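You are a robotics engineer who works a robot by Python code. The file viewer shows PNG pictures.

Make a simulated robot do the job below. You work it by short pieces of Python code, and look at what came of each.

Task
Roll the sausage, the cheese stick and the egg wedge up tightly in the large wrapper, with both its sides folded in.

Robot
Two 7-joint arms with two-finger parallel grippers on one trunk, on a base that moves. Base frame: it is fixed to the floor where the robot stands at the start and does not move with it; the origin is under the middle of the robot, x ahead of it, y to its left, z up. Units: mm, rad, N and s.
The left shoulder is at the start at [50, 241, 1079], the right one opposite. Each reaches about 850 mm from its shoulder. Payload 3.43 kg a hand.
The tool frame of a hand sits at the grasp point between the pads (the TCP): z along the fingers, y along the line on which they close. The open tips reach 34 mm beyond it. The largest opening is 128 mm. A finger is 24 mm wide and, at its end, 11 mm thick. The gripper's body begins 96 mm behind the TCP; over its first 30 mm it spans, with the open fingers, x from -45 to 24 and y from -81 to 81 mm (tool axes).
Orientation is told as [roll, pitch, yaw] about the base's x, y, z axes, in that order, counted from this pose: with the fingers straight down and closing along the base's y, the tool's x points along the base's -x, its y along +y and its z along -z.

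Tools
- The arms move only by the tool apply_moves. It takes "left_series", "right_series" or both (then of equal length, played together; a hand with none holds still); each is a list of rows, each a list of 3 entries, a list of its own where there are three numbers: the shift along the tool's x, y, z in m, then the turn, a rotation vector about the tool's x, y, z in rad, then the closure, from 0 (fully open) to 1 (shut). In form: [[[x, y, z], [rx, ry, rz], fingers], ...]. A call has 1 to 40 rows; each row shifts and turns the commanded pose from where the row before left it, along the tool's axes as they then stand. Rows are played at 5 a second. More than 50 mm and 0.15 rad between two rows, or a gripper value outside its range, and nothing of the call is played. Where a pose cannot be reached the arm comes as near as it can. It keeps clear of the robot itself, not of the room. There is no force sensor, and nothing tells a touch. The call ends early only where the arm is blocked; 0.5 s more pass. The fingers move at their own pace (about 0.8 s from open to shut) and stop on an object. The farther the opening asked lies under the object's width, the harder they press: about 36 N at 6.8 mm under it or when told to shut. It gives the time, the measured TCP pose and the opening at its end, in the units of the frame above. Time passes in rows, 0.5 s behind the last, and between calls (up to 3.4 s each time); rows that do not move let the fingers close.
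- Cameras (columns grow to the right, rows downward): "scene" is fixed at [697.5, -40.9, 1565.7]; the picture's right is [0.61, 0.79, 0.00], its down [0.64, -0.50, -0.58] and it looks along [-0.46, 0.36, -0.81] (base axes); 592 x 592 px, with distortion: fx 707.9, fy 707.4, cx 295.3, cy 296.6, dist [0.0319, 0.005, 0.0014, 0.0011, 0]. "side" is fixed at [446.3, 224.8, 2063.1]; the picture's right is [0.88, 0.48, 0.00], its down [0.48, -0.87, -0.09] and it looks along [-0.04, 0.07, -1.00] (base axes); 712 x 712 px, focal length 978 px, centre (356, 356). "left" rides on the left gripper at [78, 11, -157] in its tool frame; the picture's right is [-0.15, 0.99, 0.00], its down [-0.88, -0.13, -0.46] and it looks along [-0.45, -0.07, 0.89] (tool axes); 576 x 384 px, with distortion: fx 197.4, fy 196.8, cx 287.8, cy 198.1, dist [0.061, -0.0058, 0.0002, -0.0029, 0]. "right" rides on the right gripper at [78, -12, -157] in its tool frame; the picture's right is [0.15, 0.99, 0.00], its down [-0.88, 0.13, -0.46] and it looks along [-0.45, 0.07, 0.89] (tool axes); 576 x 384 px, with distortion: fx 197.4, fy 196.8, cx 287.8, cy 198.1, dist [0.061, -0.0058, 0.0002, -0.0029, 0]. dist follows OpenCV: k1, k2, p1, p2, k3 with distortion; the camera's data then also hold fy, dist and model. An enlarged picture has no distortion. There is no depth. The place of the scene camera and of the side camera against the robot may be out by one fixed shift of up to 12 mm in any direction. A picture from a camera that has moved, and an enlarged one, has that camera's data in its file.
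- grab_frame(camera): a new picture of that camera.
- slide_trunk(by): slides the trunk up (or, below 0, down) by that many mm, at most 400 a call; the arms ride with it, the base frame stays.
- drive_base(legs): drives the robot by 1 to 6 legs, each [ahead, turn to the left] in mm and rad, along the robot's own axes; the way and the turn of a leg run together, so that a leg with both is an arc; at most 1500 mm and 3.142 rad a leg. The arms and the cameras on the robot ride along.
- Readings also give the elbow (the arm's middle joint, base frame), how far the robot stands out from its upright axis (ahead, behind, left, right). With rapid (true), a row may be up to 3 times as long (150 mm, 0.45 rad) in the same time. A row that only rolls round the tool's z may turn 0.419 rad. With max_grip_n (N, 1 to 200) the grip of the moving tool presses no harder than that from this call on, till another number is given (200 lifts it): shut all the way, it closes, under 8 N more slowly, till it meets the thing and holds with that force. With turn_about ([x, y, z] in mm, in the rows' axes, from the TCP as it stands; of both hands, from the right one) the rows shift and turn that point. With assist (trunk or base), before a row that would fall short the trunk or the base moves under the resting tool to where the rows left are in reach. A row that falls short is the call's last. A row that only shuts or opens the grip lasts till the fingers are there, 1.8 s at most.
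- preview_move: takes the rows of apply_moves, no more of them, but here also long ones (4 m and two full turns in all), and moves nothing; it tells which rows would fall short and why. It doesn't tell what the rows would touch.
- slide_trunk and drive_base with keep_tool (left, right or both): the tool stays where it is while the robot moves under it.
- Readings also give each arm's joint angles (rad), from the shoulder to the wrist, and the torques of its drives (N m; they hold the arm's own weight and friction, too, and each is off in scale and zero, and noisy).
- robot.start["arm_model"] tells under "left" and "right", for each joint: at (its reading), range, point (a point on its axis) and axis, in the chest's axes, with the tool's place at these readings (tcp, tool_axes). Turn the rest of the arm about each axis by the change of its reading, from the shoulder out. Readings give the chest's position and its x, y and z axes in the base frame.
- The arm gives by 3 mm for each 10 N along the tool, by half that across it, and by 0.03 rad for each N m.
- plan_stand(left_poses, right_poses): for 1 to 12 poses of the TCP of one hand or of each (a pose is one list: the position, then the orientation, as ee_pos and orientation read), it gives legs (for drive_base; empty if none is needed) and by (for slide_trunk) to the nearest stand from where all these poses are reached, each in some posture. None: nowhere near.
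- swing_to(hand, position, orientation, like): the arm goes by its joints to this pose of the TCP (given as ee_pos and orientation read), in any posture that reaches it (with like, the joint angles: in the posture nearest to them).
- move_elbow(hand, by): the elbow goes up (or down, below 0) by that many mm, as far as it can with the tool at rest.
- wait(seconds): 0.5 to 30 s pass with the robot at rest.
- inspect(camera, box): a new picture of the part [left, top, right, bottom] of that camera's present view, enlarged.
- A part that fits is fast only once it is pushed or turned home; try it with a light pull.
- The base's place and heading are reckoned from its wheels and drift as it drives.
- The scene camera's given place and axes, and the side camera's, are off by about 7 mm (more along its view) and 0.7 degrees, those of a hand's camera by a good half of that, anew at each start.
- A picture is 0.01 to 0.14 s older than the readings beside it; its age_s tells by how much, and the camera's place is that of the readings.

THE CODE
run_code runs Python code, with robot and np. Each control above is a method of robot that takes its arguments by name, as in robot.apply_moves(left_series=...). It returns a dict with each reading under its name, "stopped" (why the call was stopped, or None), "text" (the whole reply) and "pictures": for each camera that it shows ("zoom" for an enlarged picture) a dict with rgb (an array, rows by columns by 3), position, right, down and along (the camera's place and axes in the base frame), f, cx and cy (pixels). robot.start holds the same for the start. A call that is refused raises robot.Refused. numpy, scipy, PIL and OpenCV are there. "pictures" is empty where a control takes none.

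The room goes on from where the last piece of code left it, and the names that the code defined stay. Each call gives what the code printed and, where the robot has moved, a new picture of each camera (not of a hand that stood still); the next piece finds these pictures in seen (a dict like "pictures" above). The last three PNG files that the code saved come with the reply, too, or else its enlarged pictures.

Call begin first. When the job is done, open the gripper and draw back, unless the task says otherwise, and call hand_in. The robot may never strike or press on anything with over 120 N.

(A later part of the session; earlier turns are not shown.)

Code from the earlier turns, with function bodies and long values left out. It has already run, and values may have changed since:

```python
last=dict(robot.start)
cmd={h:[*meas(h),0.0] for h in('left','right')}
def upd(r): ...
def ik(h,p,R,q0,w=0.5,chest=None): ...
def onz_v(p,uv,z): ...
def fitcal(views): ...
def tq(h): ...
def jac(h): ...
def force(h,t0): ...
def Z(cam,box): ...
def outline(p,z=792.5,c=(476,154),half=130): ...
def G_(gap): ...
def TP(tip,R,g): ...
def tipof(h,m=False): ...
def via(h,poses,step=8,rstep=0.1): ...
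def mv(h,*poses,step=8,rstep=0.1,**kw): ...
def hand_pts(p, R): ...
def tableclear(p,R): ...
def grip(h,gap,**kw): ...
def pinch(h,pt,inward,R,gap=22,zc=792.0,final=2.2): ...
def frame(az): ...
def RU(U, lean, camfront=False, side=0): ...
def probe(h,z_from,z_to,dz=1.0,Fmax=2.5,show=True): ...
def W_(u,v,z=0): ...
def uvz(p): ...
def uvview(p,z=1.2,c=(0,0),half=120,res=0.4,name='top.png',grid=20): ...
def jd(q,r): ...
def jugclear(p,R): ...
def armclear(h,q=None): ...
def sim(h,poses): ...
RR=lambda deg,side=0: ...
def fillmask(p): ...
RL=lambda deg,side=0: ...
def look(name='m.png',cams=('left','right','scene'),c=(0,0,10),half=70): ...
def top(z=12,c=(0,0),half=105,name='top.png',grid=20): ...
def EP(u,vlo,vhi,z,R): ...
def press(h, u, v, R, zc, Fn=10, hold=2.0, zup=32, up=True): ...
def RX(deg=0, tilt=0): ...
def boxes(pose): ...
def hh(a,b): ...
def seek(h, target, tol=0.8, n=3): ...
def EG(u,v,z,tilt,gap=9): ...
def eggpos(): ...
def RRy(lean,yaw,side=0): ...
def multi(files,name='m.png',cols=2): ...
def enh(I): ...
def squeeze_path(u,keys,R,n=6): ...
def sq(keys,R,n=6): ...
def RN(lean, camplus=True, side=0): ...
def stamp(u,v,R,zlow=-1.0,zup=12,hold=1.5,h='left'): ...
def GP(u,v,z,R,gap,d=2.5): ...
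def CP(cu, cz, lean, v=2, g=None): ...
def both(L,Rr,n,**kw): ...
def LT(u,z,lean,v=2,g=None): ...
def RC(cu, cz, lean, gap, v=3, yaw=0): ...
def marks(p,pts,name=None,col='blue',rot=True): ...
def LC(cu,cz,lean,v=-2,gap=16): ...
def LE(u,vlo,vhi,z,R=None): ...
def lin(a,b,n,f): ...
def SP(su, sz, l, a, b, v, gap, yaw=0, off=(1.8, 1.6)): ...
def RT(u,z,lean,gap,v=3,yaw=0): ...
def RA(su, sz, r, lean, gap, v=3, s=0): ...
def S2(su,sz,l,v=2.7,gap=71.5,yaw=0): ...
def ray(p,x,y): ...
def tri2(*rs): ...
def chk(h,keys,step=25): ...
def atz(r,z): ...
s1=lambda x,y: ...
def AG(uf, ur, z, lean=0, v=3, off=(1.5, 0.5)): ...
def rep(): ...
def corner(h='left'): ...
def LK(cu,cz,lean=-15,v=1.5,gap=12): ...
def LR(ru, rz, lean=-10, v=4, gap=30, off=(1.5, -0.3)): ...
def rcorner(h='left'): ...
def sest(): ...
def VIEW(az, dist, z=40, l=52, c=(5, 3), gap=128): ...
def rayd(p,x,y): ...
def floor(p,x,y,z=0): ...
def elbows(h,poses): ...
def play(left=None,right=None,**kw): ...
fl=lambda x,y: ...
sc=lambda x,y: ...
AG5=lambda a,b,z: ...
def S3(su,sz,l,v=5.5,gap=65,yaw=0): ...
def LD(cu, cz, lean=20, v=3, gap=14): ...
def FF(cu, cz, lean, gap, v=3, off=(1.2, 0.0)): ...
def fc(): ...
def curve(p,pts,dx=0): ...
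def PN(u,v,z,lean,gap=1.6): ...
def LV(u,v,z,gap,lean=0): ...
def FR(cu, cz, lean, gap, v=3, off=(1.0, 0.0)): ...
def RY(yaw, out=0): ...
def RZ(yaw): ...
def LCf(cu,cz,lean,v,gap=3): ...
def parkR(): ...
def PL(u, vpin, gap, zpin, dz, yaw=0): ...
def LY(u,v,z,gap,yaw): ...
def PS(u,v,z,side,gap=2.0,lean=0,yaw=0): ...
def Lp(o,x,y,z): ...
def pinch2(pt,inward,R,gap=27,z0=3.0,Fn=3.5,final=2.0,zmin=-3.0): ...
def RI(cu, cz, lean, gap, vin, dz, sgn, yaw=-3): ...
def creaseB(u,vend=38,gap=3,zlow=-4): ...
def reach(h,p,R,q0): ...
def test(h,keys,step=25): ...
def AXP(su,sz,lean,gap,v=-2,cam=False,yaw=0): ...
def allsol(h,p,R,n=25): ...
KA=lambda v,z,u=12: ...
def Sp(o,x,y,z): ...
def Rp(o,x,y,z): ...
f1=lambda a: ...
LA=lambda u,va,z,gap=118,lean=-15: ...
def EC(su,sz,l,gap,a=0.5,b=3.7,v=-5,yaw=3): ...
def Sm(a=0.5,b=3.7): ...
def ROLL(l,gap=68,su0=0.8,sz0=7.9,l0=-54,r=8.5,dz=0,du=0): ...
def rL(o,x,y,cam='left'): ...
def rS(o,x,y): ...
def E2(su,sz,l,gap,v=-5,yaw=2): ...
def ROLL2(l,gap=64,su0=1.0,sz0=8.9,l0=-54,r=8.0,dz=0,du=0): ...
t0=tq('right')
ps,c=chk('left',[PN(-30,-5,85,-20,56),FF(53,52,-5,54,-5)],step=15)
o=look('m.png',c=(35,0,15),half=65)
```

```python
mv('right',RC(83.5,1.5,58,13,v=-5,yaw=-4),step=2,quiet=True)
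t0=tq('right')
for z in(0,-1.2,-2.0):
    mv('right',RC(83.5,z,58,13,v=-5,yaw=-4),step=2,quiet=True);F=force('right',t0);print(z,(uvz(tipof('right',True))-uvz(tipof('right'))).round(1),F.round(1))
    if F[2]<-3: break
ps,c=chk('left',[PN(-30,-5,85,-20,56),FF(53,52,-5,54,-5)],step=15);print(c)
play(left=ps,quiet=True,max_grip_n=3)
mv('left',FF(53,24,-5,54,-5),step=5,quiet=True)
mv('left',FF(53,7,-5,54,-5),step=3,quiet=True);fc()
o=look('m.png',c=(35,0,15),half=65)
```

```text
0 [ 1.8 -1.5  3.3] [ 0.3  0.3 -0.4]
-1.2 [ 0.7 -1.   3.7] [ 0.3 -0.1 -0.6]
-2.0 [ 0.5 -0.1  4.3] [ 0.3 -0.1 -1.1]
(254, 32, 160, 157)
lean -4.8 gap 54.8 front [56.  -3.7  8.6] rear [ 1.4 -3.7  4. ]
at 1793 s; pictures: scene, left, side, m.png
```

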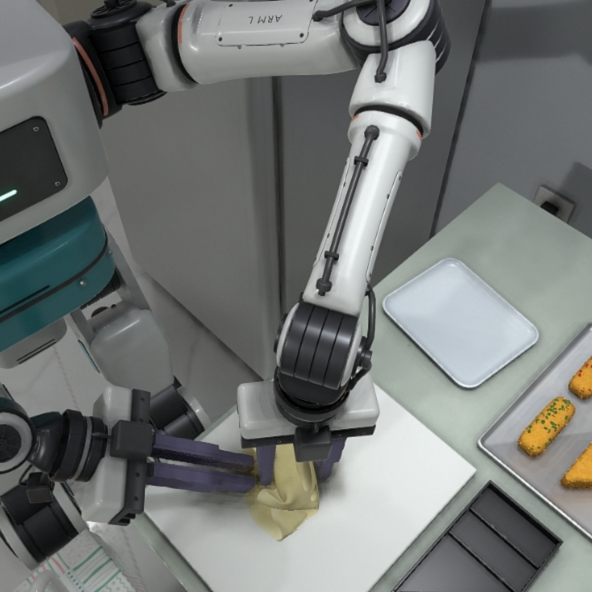

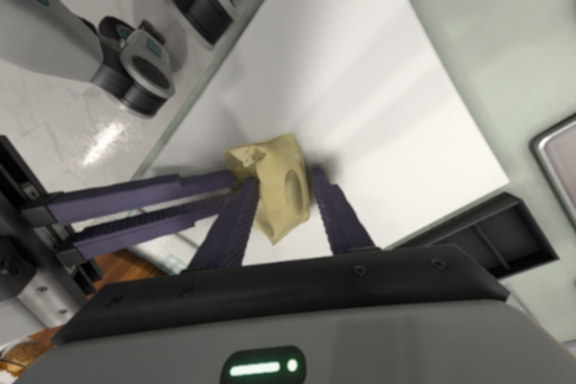

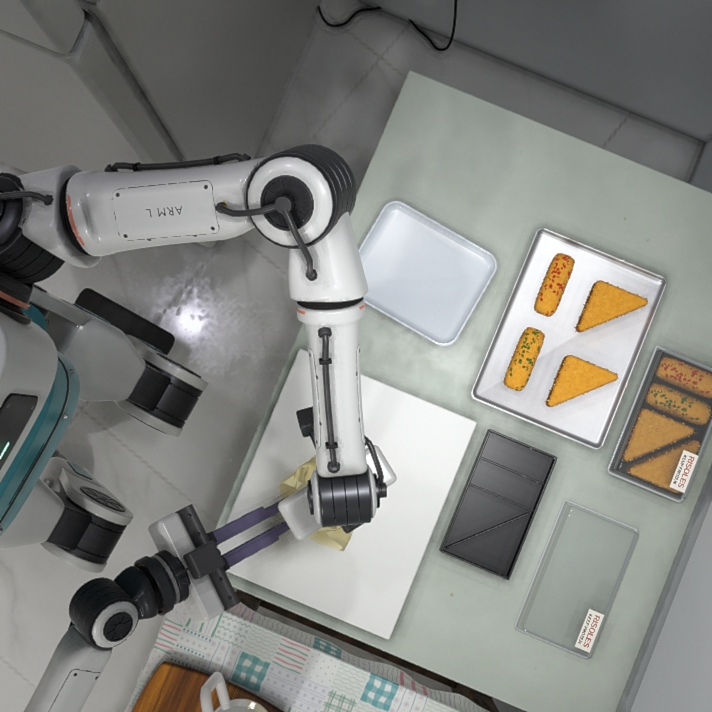

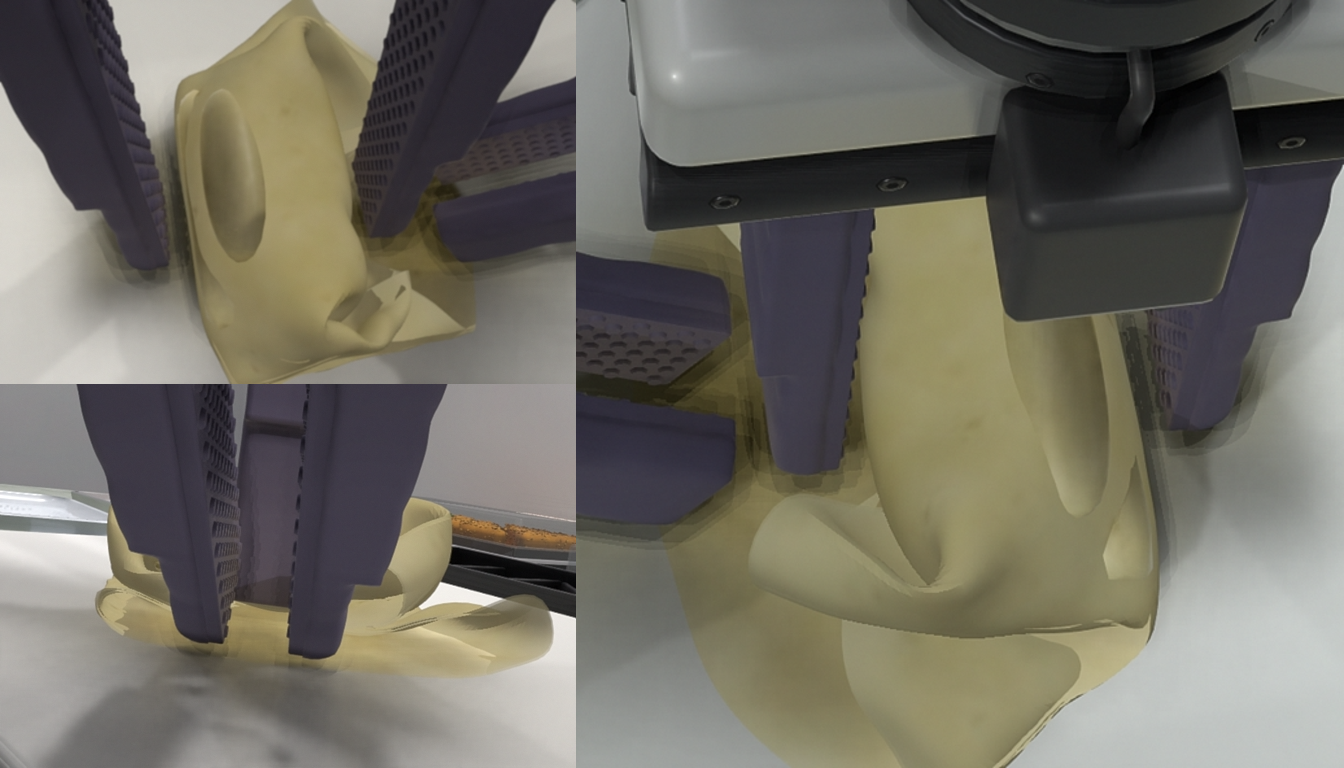

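```python
mv('left',FF(48.5,6.5,-5,54,-5),step=2,quiet=True)
def closeF(u,z,lean,gaps,v=-5,rep=2):
    play(left=[FF(u,z,lean,g,v) for g in gaps for _ in range(rep)]+[FF(u,z,lean,gaps[-1],v)]*2,quiet=True);fc()
closeF(48.5,6.5,-5,(51,48,45,42))
o=look('m.png',c=(35,0,15),half=65)
```

```text
lean -4.8 gap 44.8 front [50.9 -5.2  9. ] rear [ 6.3 -5.2  5.3]
at 1796 s; pictures: scene, left, side, m.png
```

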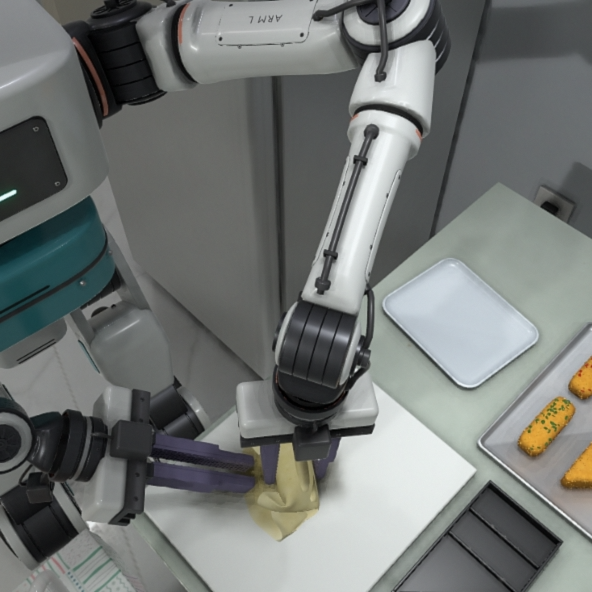

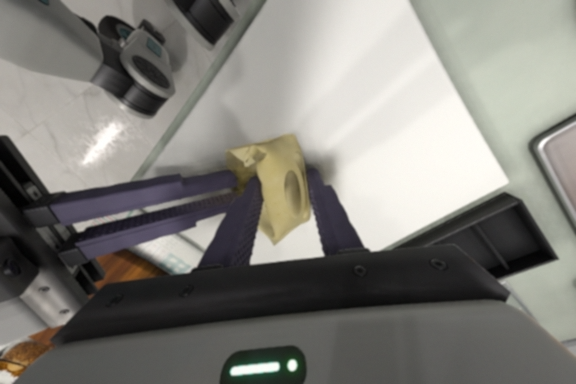

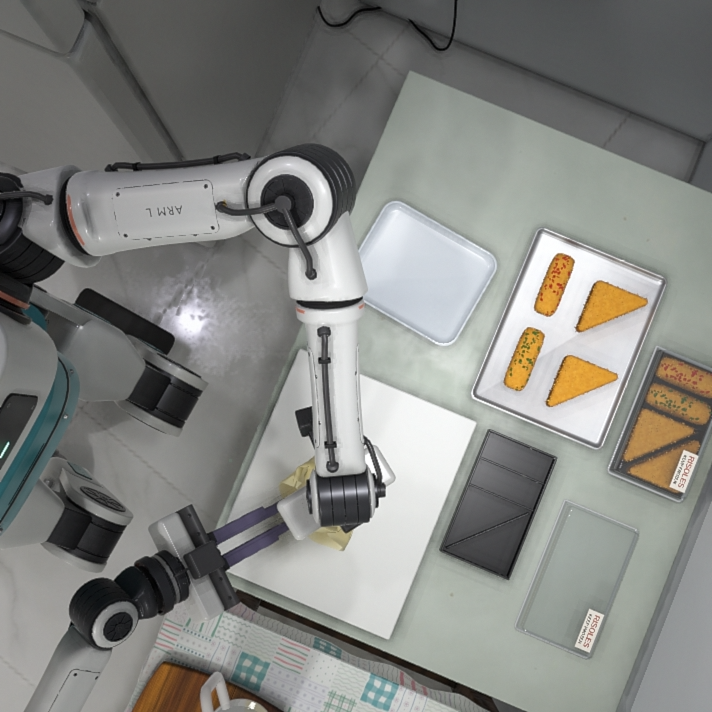

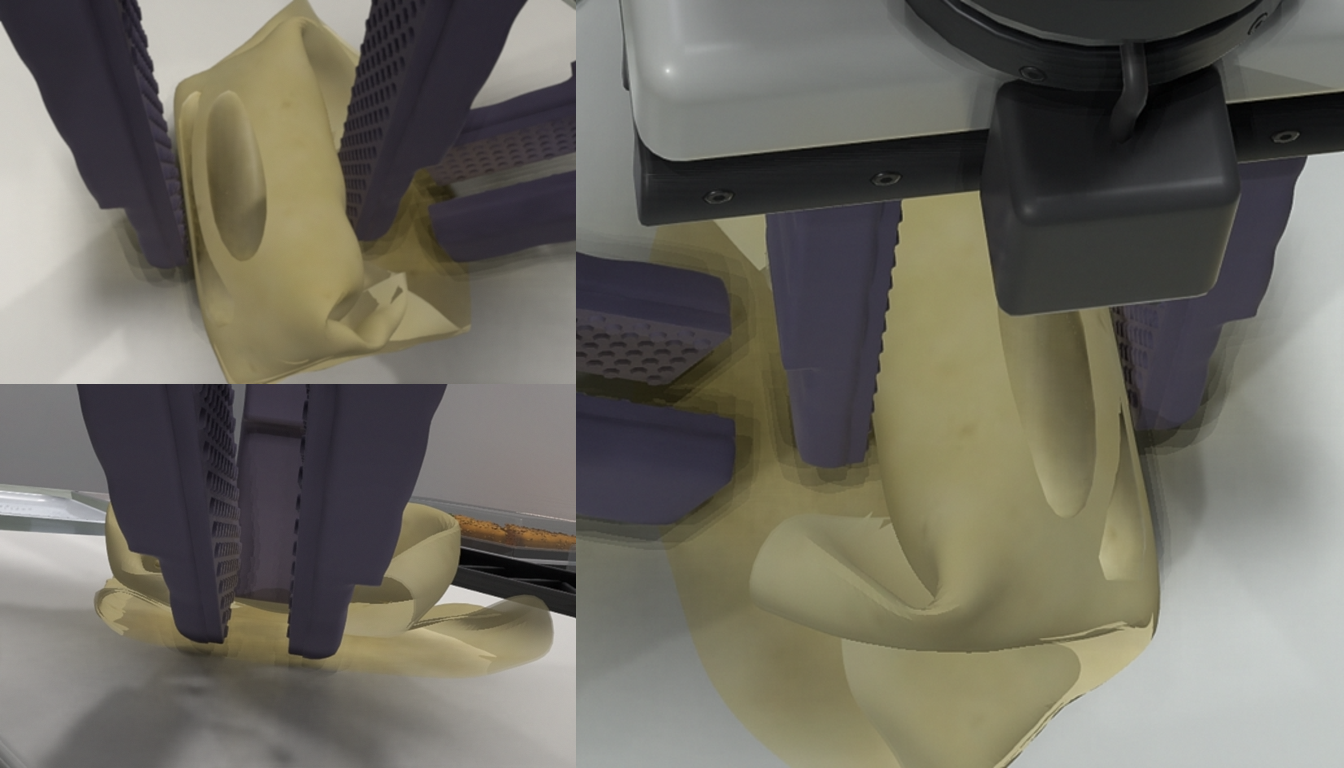

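```python
upd(robot.wait(seconds=1));fc()
closeF(48.5,6.5,-5,(39,36),rep=4);upd(robot.wait(seconds=1));fc()
o=look('m.png',c=(35,0,15),half=70)
```

```text
lean -4.6 gap 42.7 front [49.7 -5.3  8.8] rear [ 7.2 -5.3  5.4]
lean -4.5 gap 35.8 front [50.4 -4.3  8.4] rear [14.8 -4.3  5.6]
lean -4.6 gap 35.8 front [50.5 -4.3  8.5] rear [14.8 -4.3  5.6]
at 1801 s; pictures: scene, left, side, m.png
```

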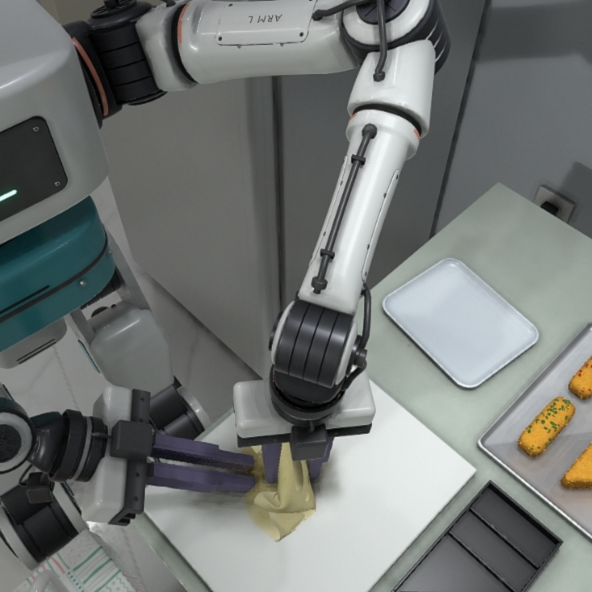

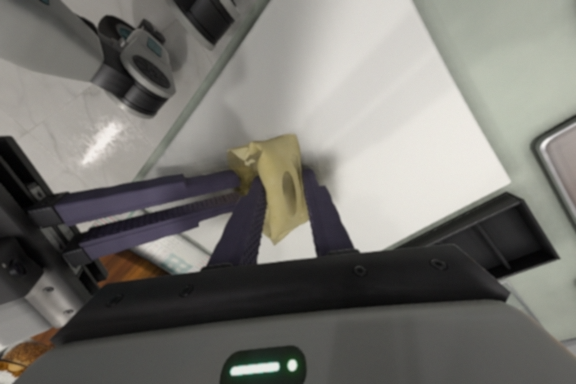

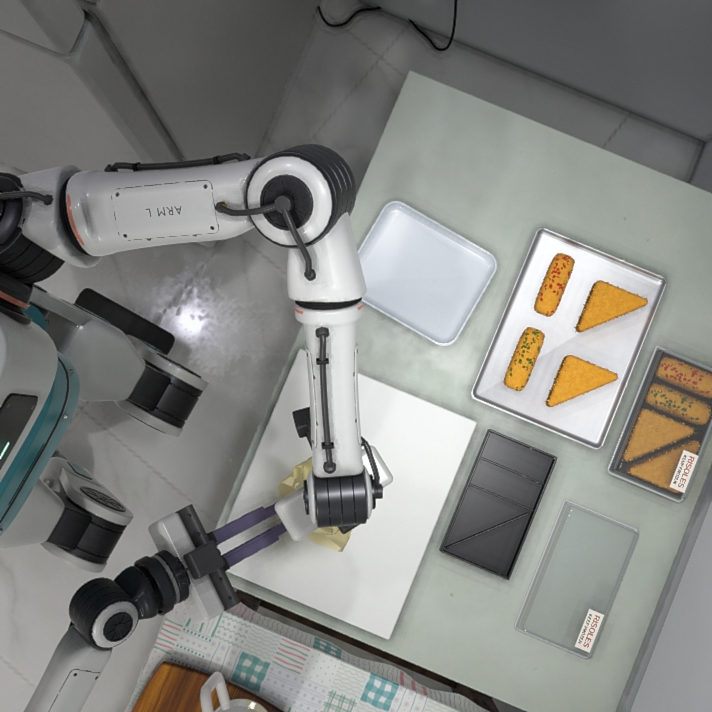

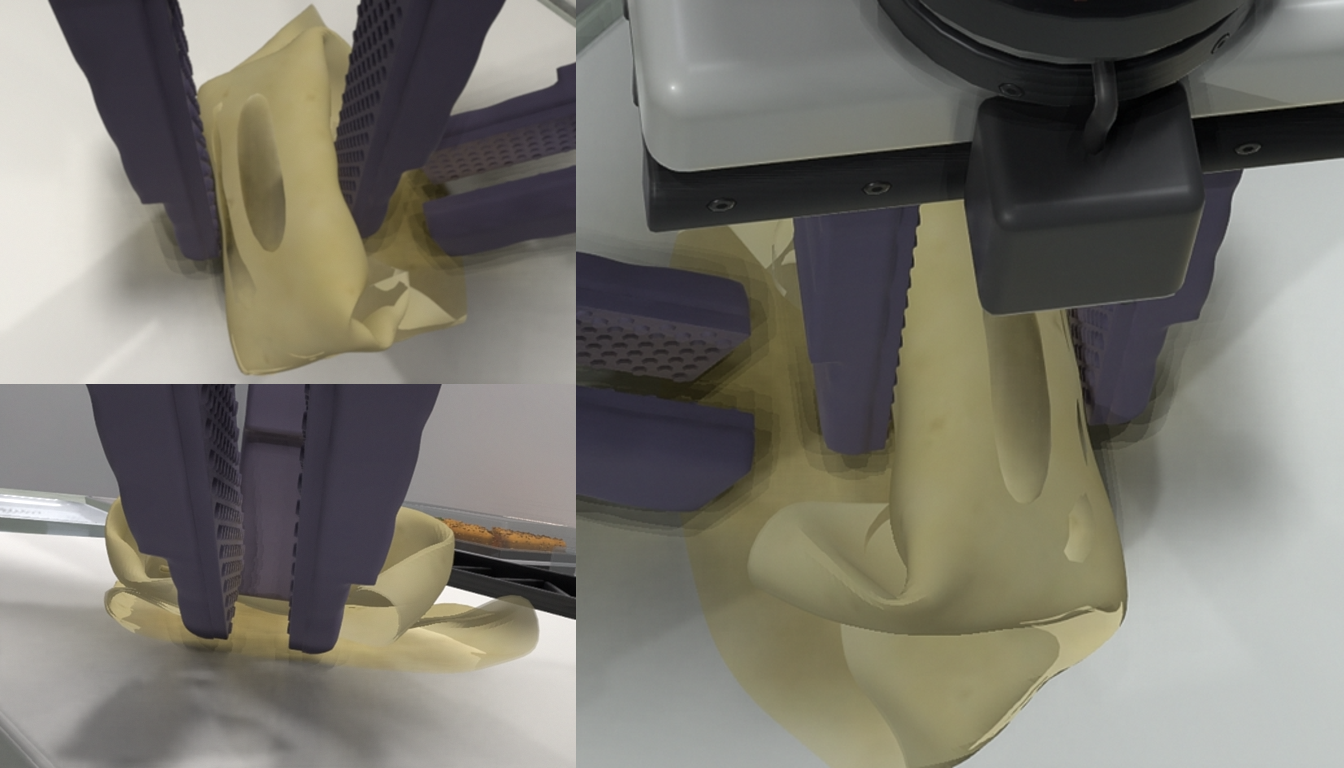

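```python
t0=tq('left');r0=uvz(tipof('right',True))
mv('left',FF(36.5,6.5,-5,36,-5),step=1.5,quiet=True);fc();print(force('left',t0).round(1),(uvz(tipof('right',True))-r0).round(1))
o=look('m.png',c=(30,0,15),half=70)
```

```text
lean -4.6 gap 35.8 front [39.5 -5.   9.3] rear [ 3.8 -5.   6.4]
[-0.4  1.   0.6] [0.  0.1 0. ]
at 1803 s; pictures: scene, left, side, m.png
```

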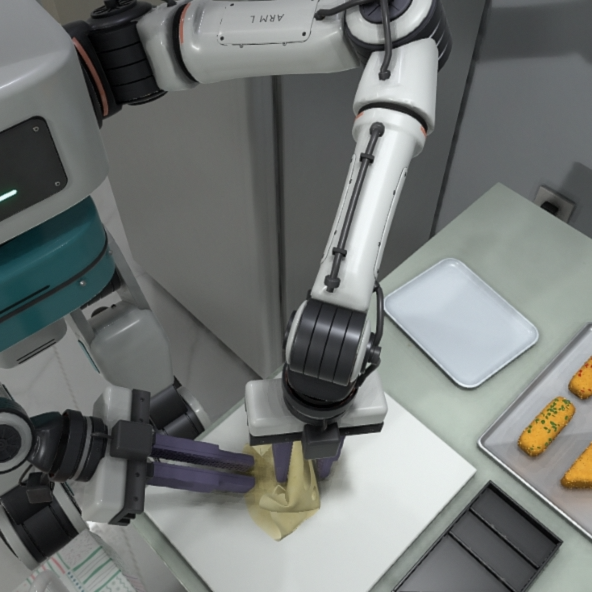

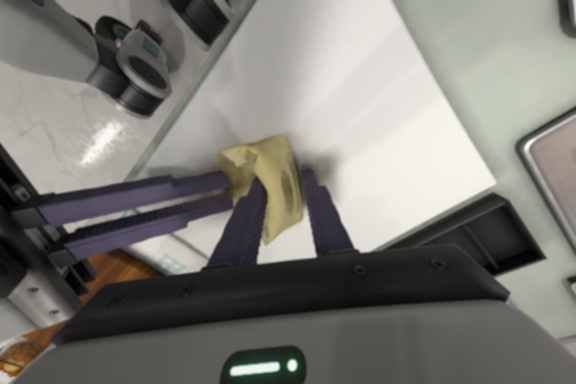

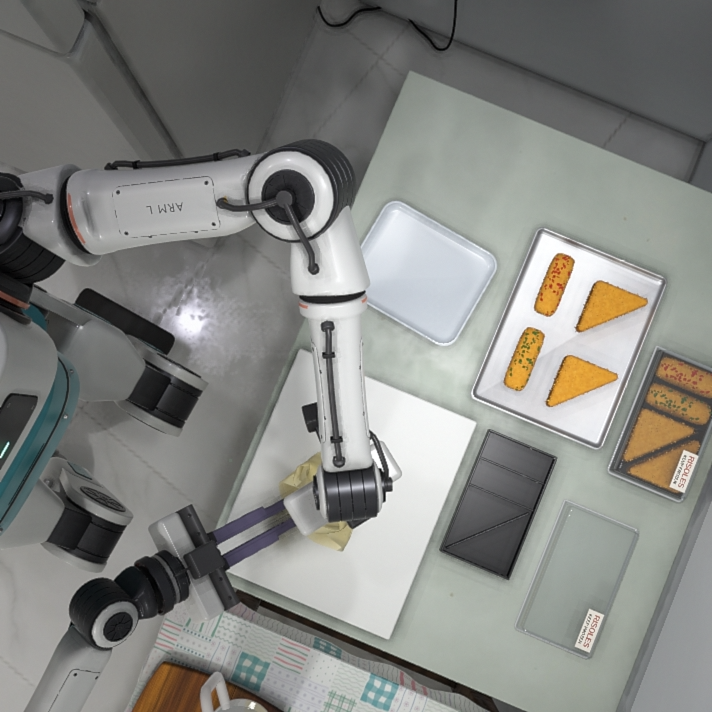

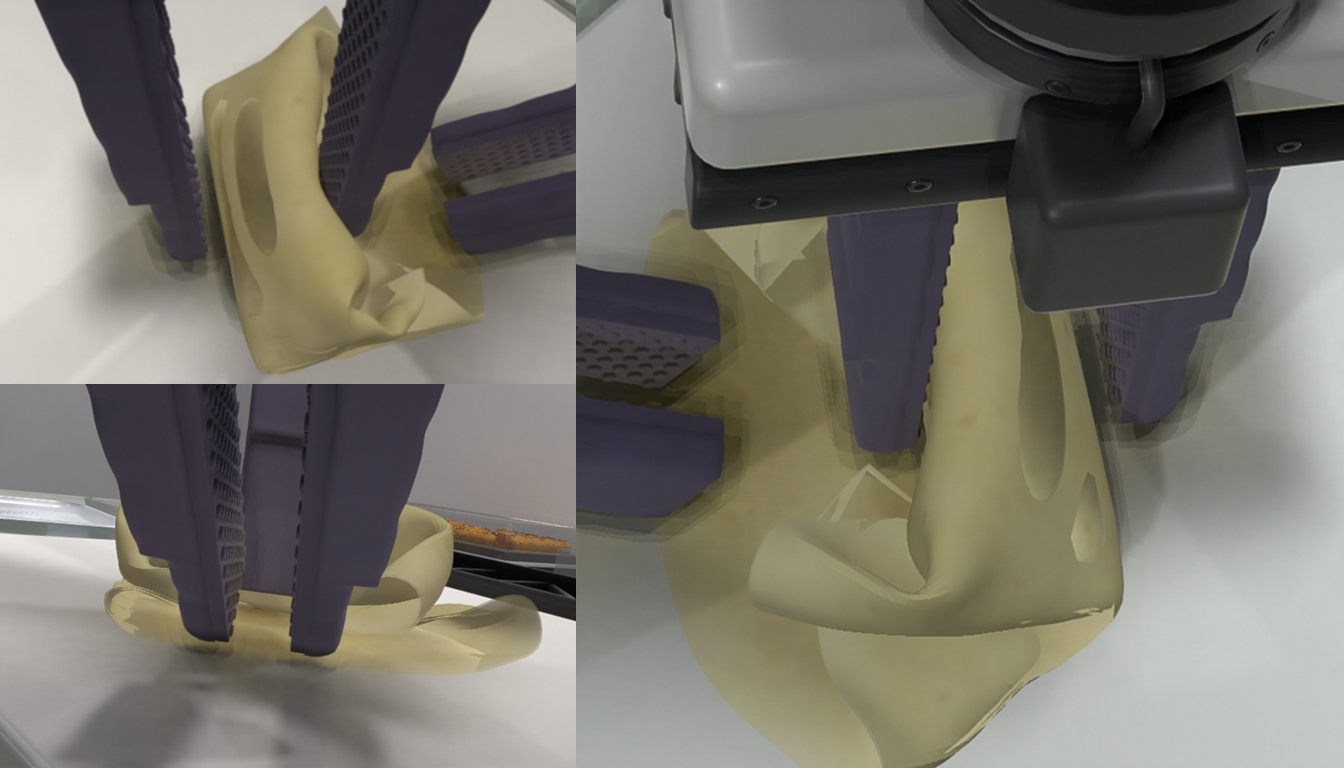

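```python
t0=tq('left');r0=uvz(tipof('right',True))
mv('left',FF(26.5,6.0,-5,36,-5),step=1.5,quiet=True);fc();print(force('left',t0).round(1),(uvz(tipof('right',True))-r0).round(1))
o=look('m.png',c=(25,0,15),half=70)
```

```text
lean -4.6 gap 35.8 front [28.7 -4.9 10. ] rear [-7.  -4.9  7.1]
[0.7 0.1 0.1] [-0.  -0.1 -0. ]
at 1805 s; pictures: scene, left, side, m.png
```

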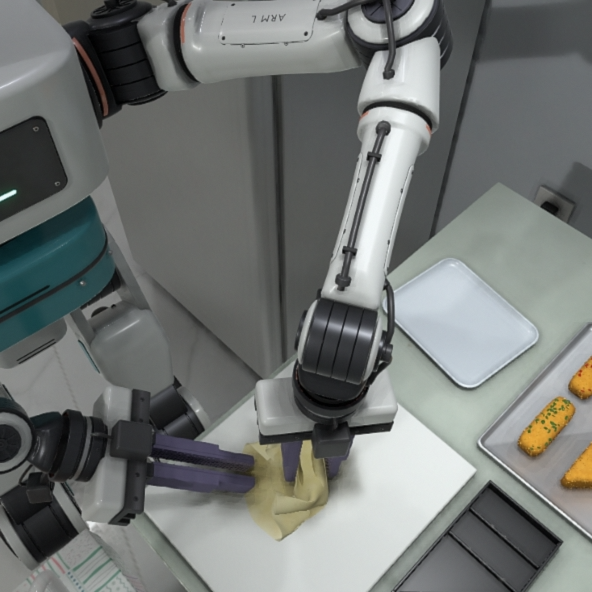

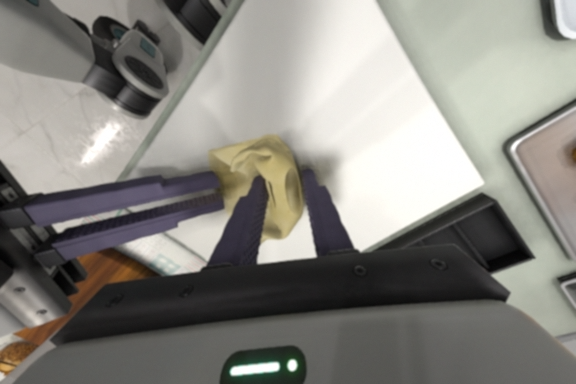

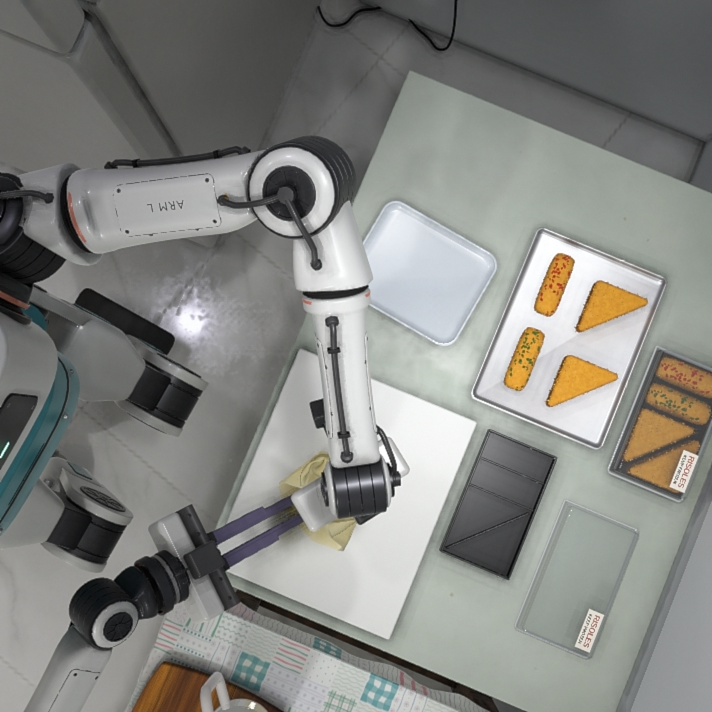

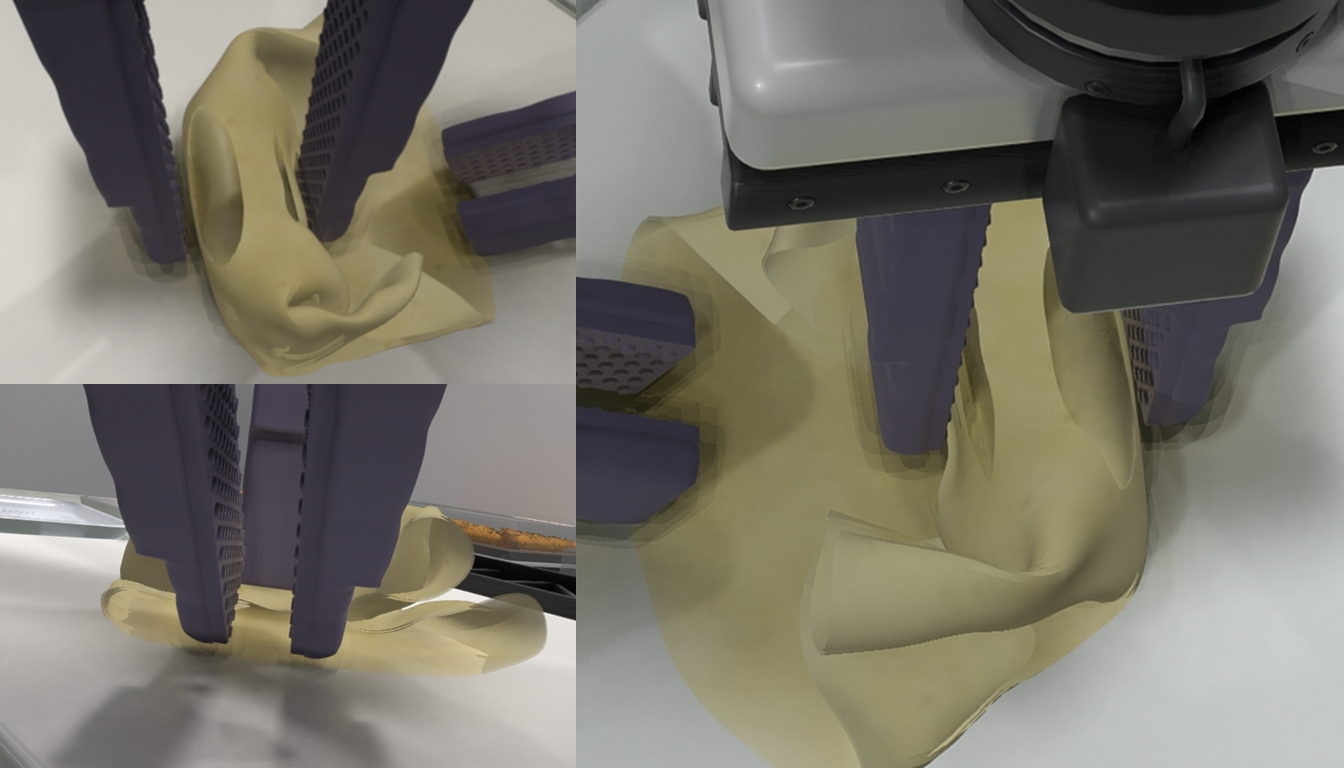

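```python
closeF(26.5,6.0,-5,(33,30,27),rep=4);upd(robot.wait(seconds=1));fc()
mv('right',RC(84,8,58,13,v=-5,yaw=-4),RC(100,25,58,13,v=0,yaw=-6),step=4,quiet=True)
mv('right',RC(105,30,58,80,v=8,yaw=-8),step=5,quiet=True,max_grip_n=200);grip('right',80)
o=look('m.png',c=(35,8,15),half=75)
```

```text
lean -4.6 gap 25.4 front [27.6 -5.4  9. ] rear [ 2.2 -5.4  7. ]
lean -4.6 gap 27.5 front [28.8 -5.6  8.6] rear [ 1.3 -5.6  6.4]
right gap 79.9
at 1813 s; pictures: scene, right, left, side, m.png
```

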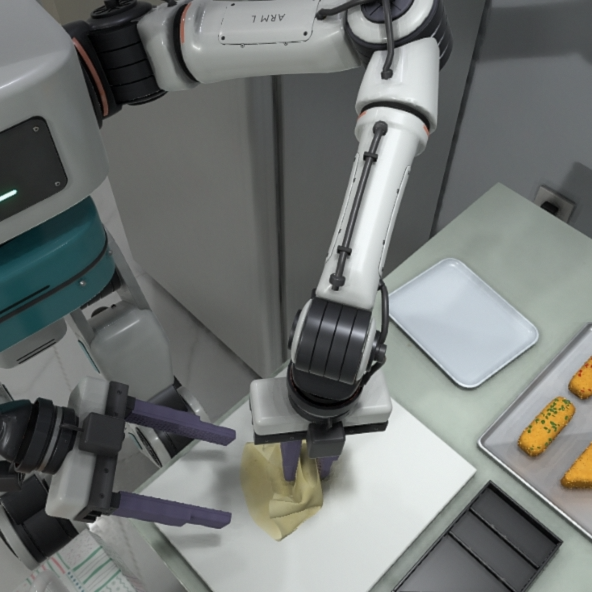

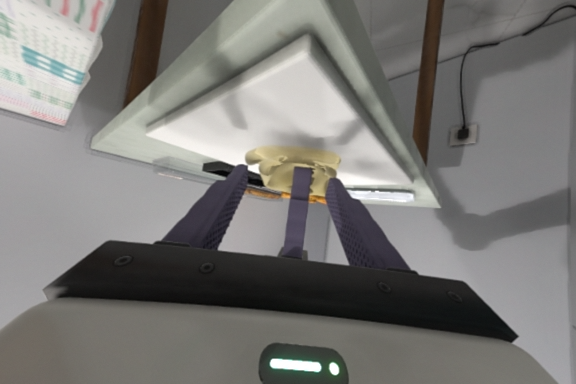

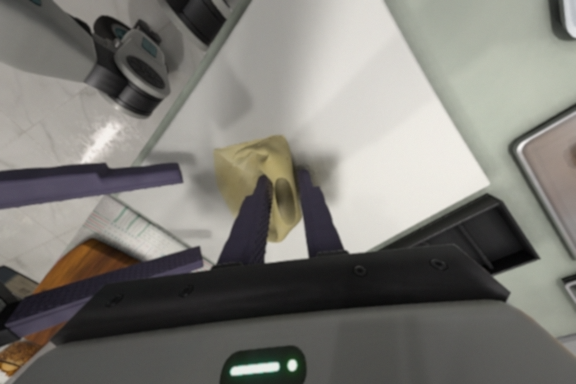

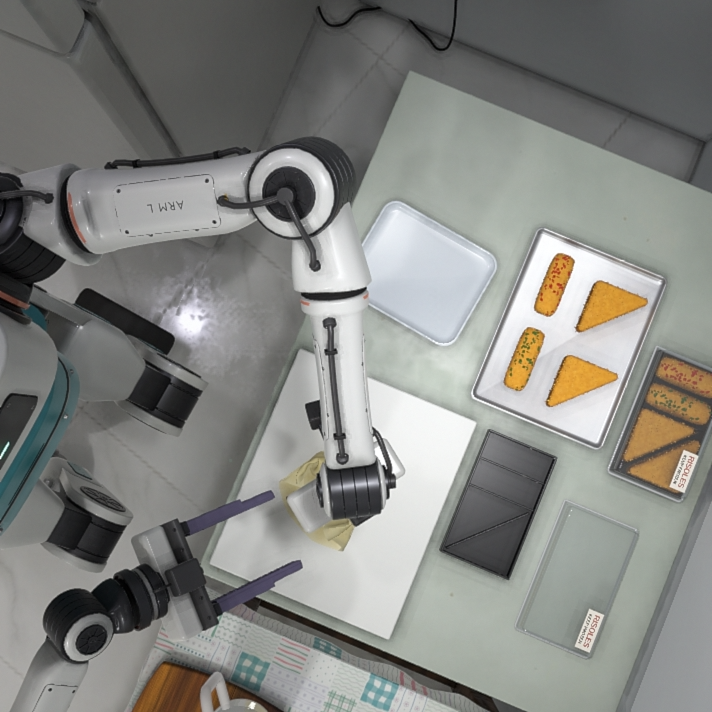

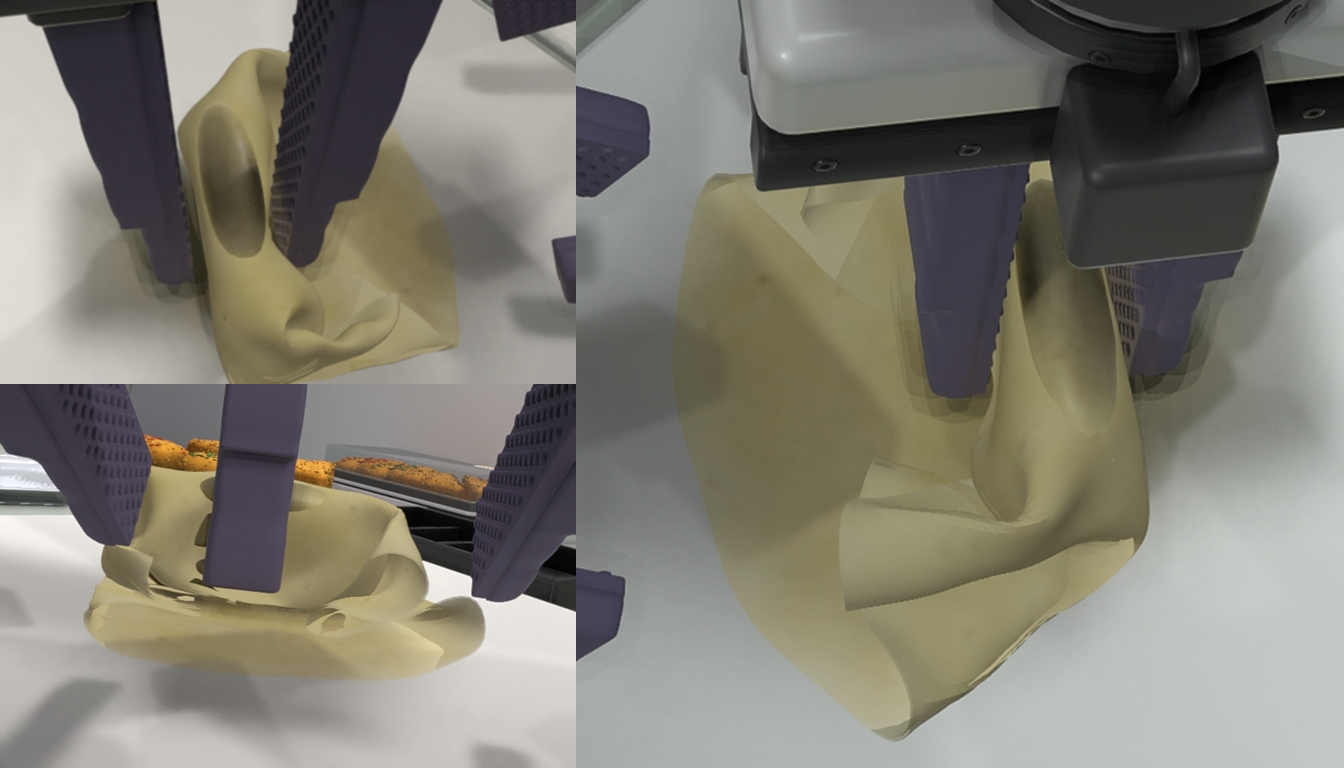

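```python
for nm,(x,y) in dict(Btip_out=(848,608),Btip_in=(845,505),Bflap_in=(875,460),Bcorner=(897,738),Broot=(1020,520),Bfold=(1135,545),Atip=(803,217),Aflap=(835,277),Acorner=(715,176)).items():
    print(nm,[f1(Sp(o,x,y,z)) for z in(3,10,17,25,35)])
print('A tip',tri2(rS(o,803,217),rL(o,398,297)),'A root',tri2(rL(o,290,330),rL(o,150,468,'right')))
print('B root',tri2(rS(o,1020,520),rL(o,400,508,'right')),'egg top',tri2(rS(o,1090,435),rL(o,322,500,'right')))
print('Btip',[tri2(rS(o,848,608),rL(o,x,y,'right')) for x,y in[(395,622),(345,630),(420,600)]],[tri2(rS(o,845,505),rL(o,x,y,'right')) for x,y in[(310,618),(330,612)]])
```

```text
Btip_out [(62, 43), (62, 46), (62, 48), (62, 51), (62, 54)]
Btip_in [(60, 23), (60, 26), (60, 28), (60, 31), (61, 35)]
Bflap_in [(53, 15), (54, 18), (54, 20), (54, 23), (54, 27)]
Bcorner [(56, 69), (56, 71), (56, 73), (57, 76), (57, 78)]
Broot [(27, 31), (28, 34), (28, 36), (28, 39), (29, 42)]
Bfold [(6, 39), (6, 42), (7, 44), (8, 47), (9, 50)]
Atip [(61, -37), (61, -34), (61, -31), (62, -27), (62, -23)]
Aflap [(56, -23), (56, -20), (57, -17), (57, -14), (57, -10)]
Acorner [(78, -48), (78, -45), (78, -42), (78, -38), (78, -34)]
A tip (array([ 61.1, -31.3,  15.4]), [0.3, 0.3]) A root (array([ 20.6, -42.3,  42.2]), [1.8, 1.8])
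B root (array([29.2, 43.9, 40.9]), [0.4, 0.4]) egg top (array([12.8, 23.6, 36.4]), [4.8, 4.8])
Btip [(array([61.5, 43. , 10.3]), [2.7, 2.7]), (array([60. , 34.5,  3.5]), [8.7, 8.7]), (array([62.1, 47.6, 18.6]), [0.9, 0.9])] [(array([59.3, 19.9,  7.1]), [4.7, 4.7]), (array([59.8, 23.4, 10.6]), [2.5, 2.5])]
at 1813 s; pictures: none, as the robot has not moved
```

```python
def RS(cuB,cz,vb,va,yaw,lean=57):
    gap=vb-va;return RC(cuB-(gap/2+5)*np.sin(np.radians(-yaw)),cz,lean,gap,v=(vb+va)/2-0.0,yaw=yaw)
for yaw in(0,-3,-5,-8):
    for vb,va in((76,-52),(46,-50),(20,-22)):
        k=RS(55,0,vb,va,yaw);q,e,el=ik('right',k[0],k[1],last['right_joint angles'])
        print(yaw,vb,round(jugclear(*k[:2])),round(tableclear(*k[:2])),round(armclear('right',q)),round(hh(k,tuple(cmd['left']))),round(e,1))
```

```text
0 76 27 17 32 28 0.0
0 46 35 17 44 28 0.0
0 20 34 17 43 7 0.0
-3 76 31 17 40 23 0.0
-3 46 40 17 53 24 0.0
-3 20 38 17 52 5 0.0
-5 76 35 17 46 19 0.0
-5 46 44 17 57 21 0.0
-5 20 42 17 58 4 0.0
-8 76 41 17 53 14 0.0
-8 46 51 17 64 17 0.0
-8 20 48 17 65 4 0.0
at 1813 s; pictures: none, as the robot has not moved
```

```python
ps,c=chk('right',[RS(85,30,76,-52,-3),RS(57,22,76,-52,-2),RS(56,0,76,-52,-2)],step=6);print(c)
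play(right=ps,quiet=True);print((uvz(tipof('right',True))-uvz(tipof('right'))).round(1),last['right_finger_gap'])
play(right=[RS(56,0+0.3*i,76-3*i,-52+0.2*i,-2) for i in range(1,11)]+[RS(56,3,46,-50,-2)]*2,quiet=True);print(last['right_finger_gap'])
o=look('m.png',c=(35,8,15),half=75)
```

```text
(38, 25, 12, 17)
Traceback (most recent call last):
  File "code371", line 3, in <module>
    play(right=ps,quiet=True);print((uvz(tipof('right',True))-uvz(tipof('right'))).round(1),last['right_finger_gap'])
    ~~~~^^^^^^^^^^^^^^^^^^^^^
  File "code219", line 7, in play
    return _play4(left=left,right=right,**kw)
  File "code79", line 23, in play
    return _play3(left=left,right=right,**kw)
  File "code30", line 20, in play
    if j<12 or t<5: raise RuntimeError(f'{h} clearance jug {j:.0f} table {t:.0f}')
                    ^^^^^^^^^^^^^^^^^^^^^^^^^^^^^^^^^^^^^^^^^^^^^^^^^^^^^^^^^^^^^^
RuntimeError: right clearance jug 12 table 17
at 1813 s; pictures: none, as the robot has not moved
```

```python
ps,c=chk('right',[RS(80,33,50,-40,-6),RS(62,33,60,-46,-4),RS(57,24,76,-52,-3),RS(56,0,76,-52,-3)],step=6);print(c)
play(right=ps,quiet=True);print((uvz(tipof('right',True))-uvz(tipof('right'))).round(1),last['right_finger_gap'])
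play(right=[RS(56,0+0.3*i,76-3*i,-52+0.2*i,-3) for i in range(1,11)]+[RS(56,3,46,-50,-3)]*2,quiet=True);print(last['right_finger_gap'])
o=look('m.png',c=(35,8,15),half=75)
```

```text
(41, 24, 26, 17)
[2.2 0.1 2.5] 127.8
99.0
at 1820 s; pictures: scene, right, side, m.png
```

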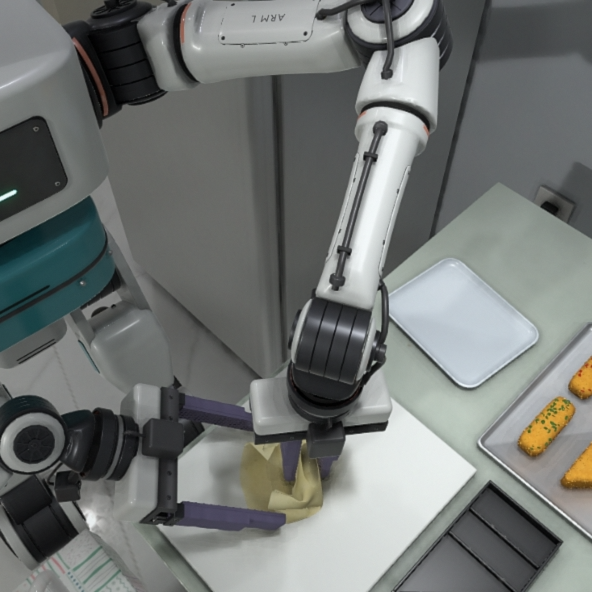

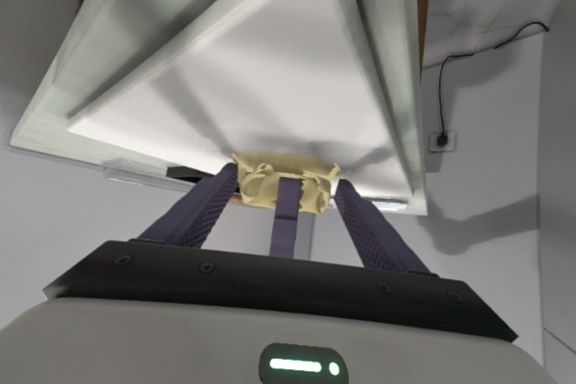

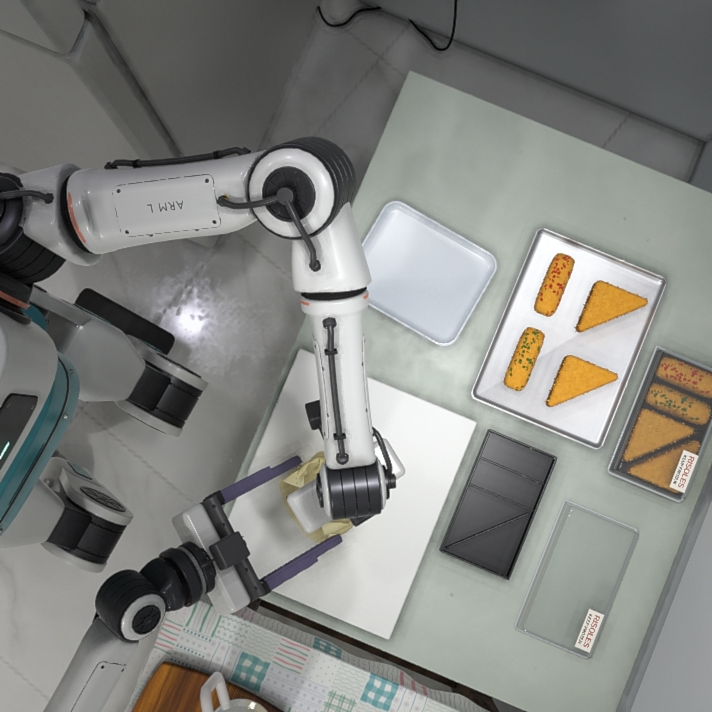

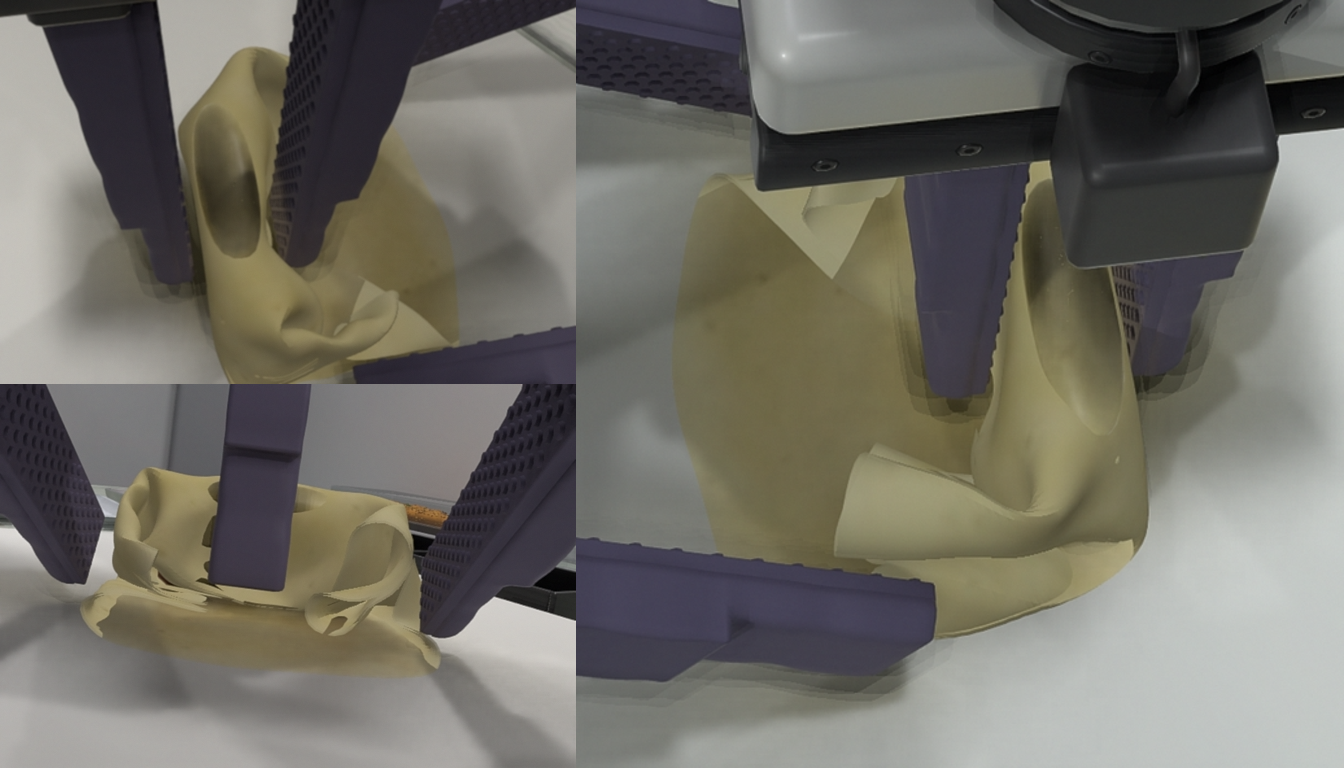

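```python
ks=[RS(56,3+5*min(1,i/4),46-2*i,-50+2*i,-3) for i in range(1,10)]
play(right=ks+ks[-1:]*2,quiet=True);print(last['right_finger_gap'])
o=look('m.png',c=(35,3,15),half=70)
```

```text
63.0
at 1823 s; pictures: scene, right, side, m.png
```

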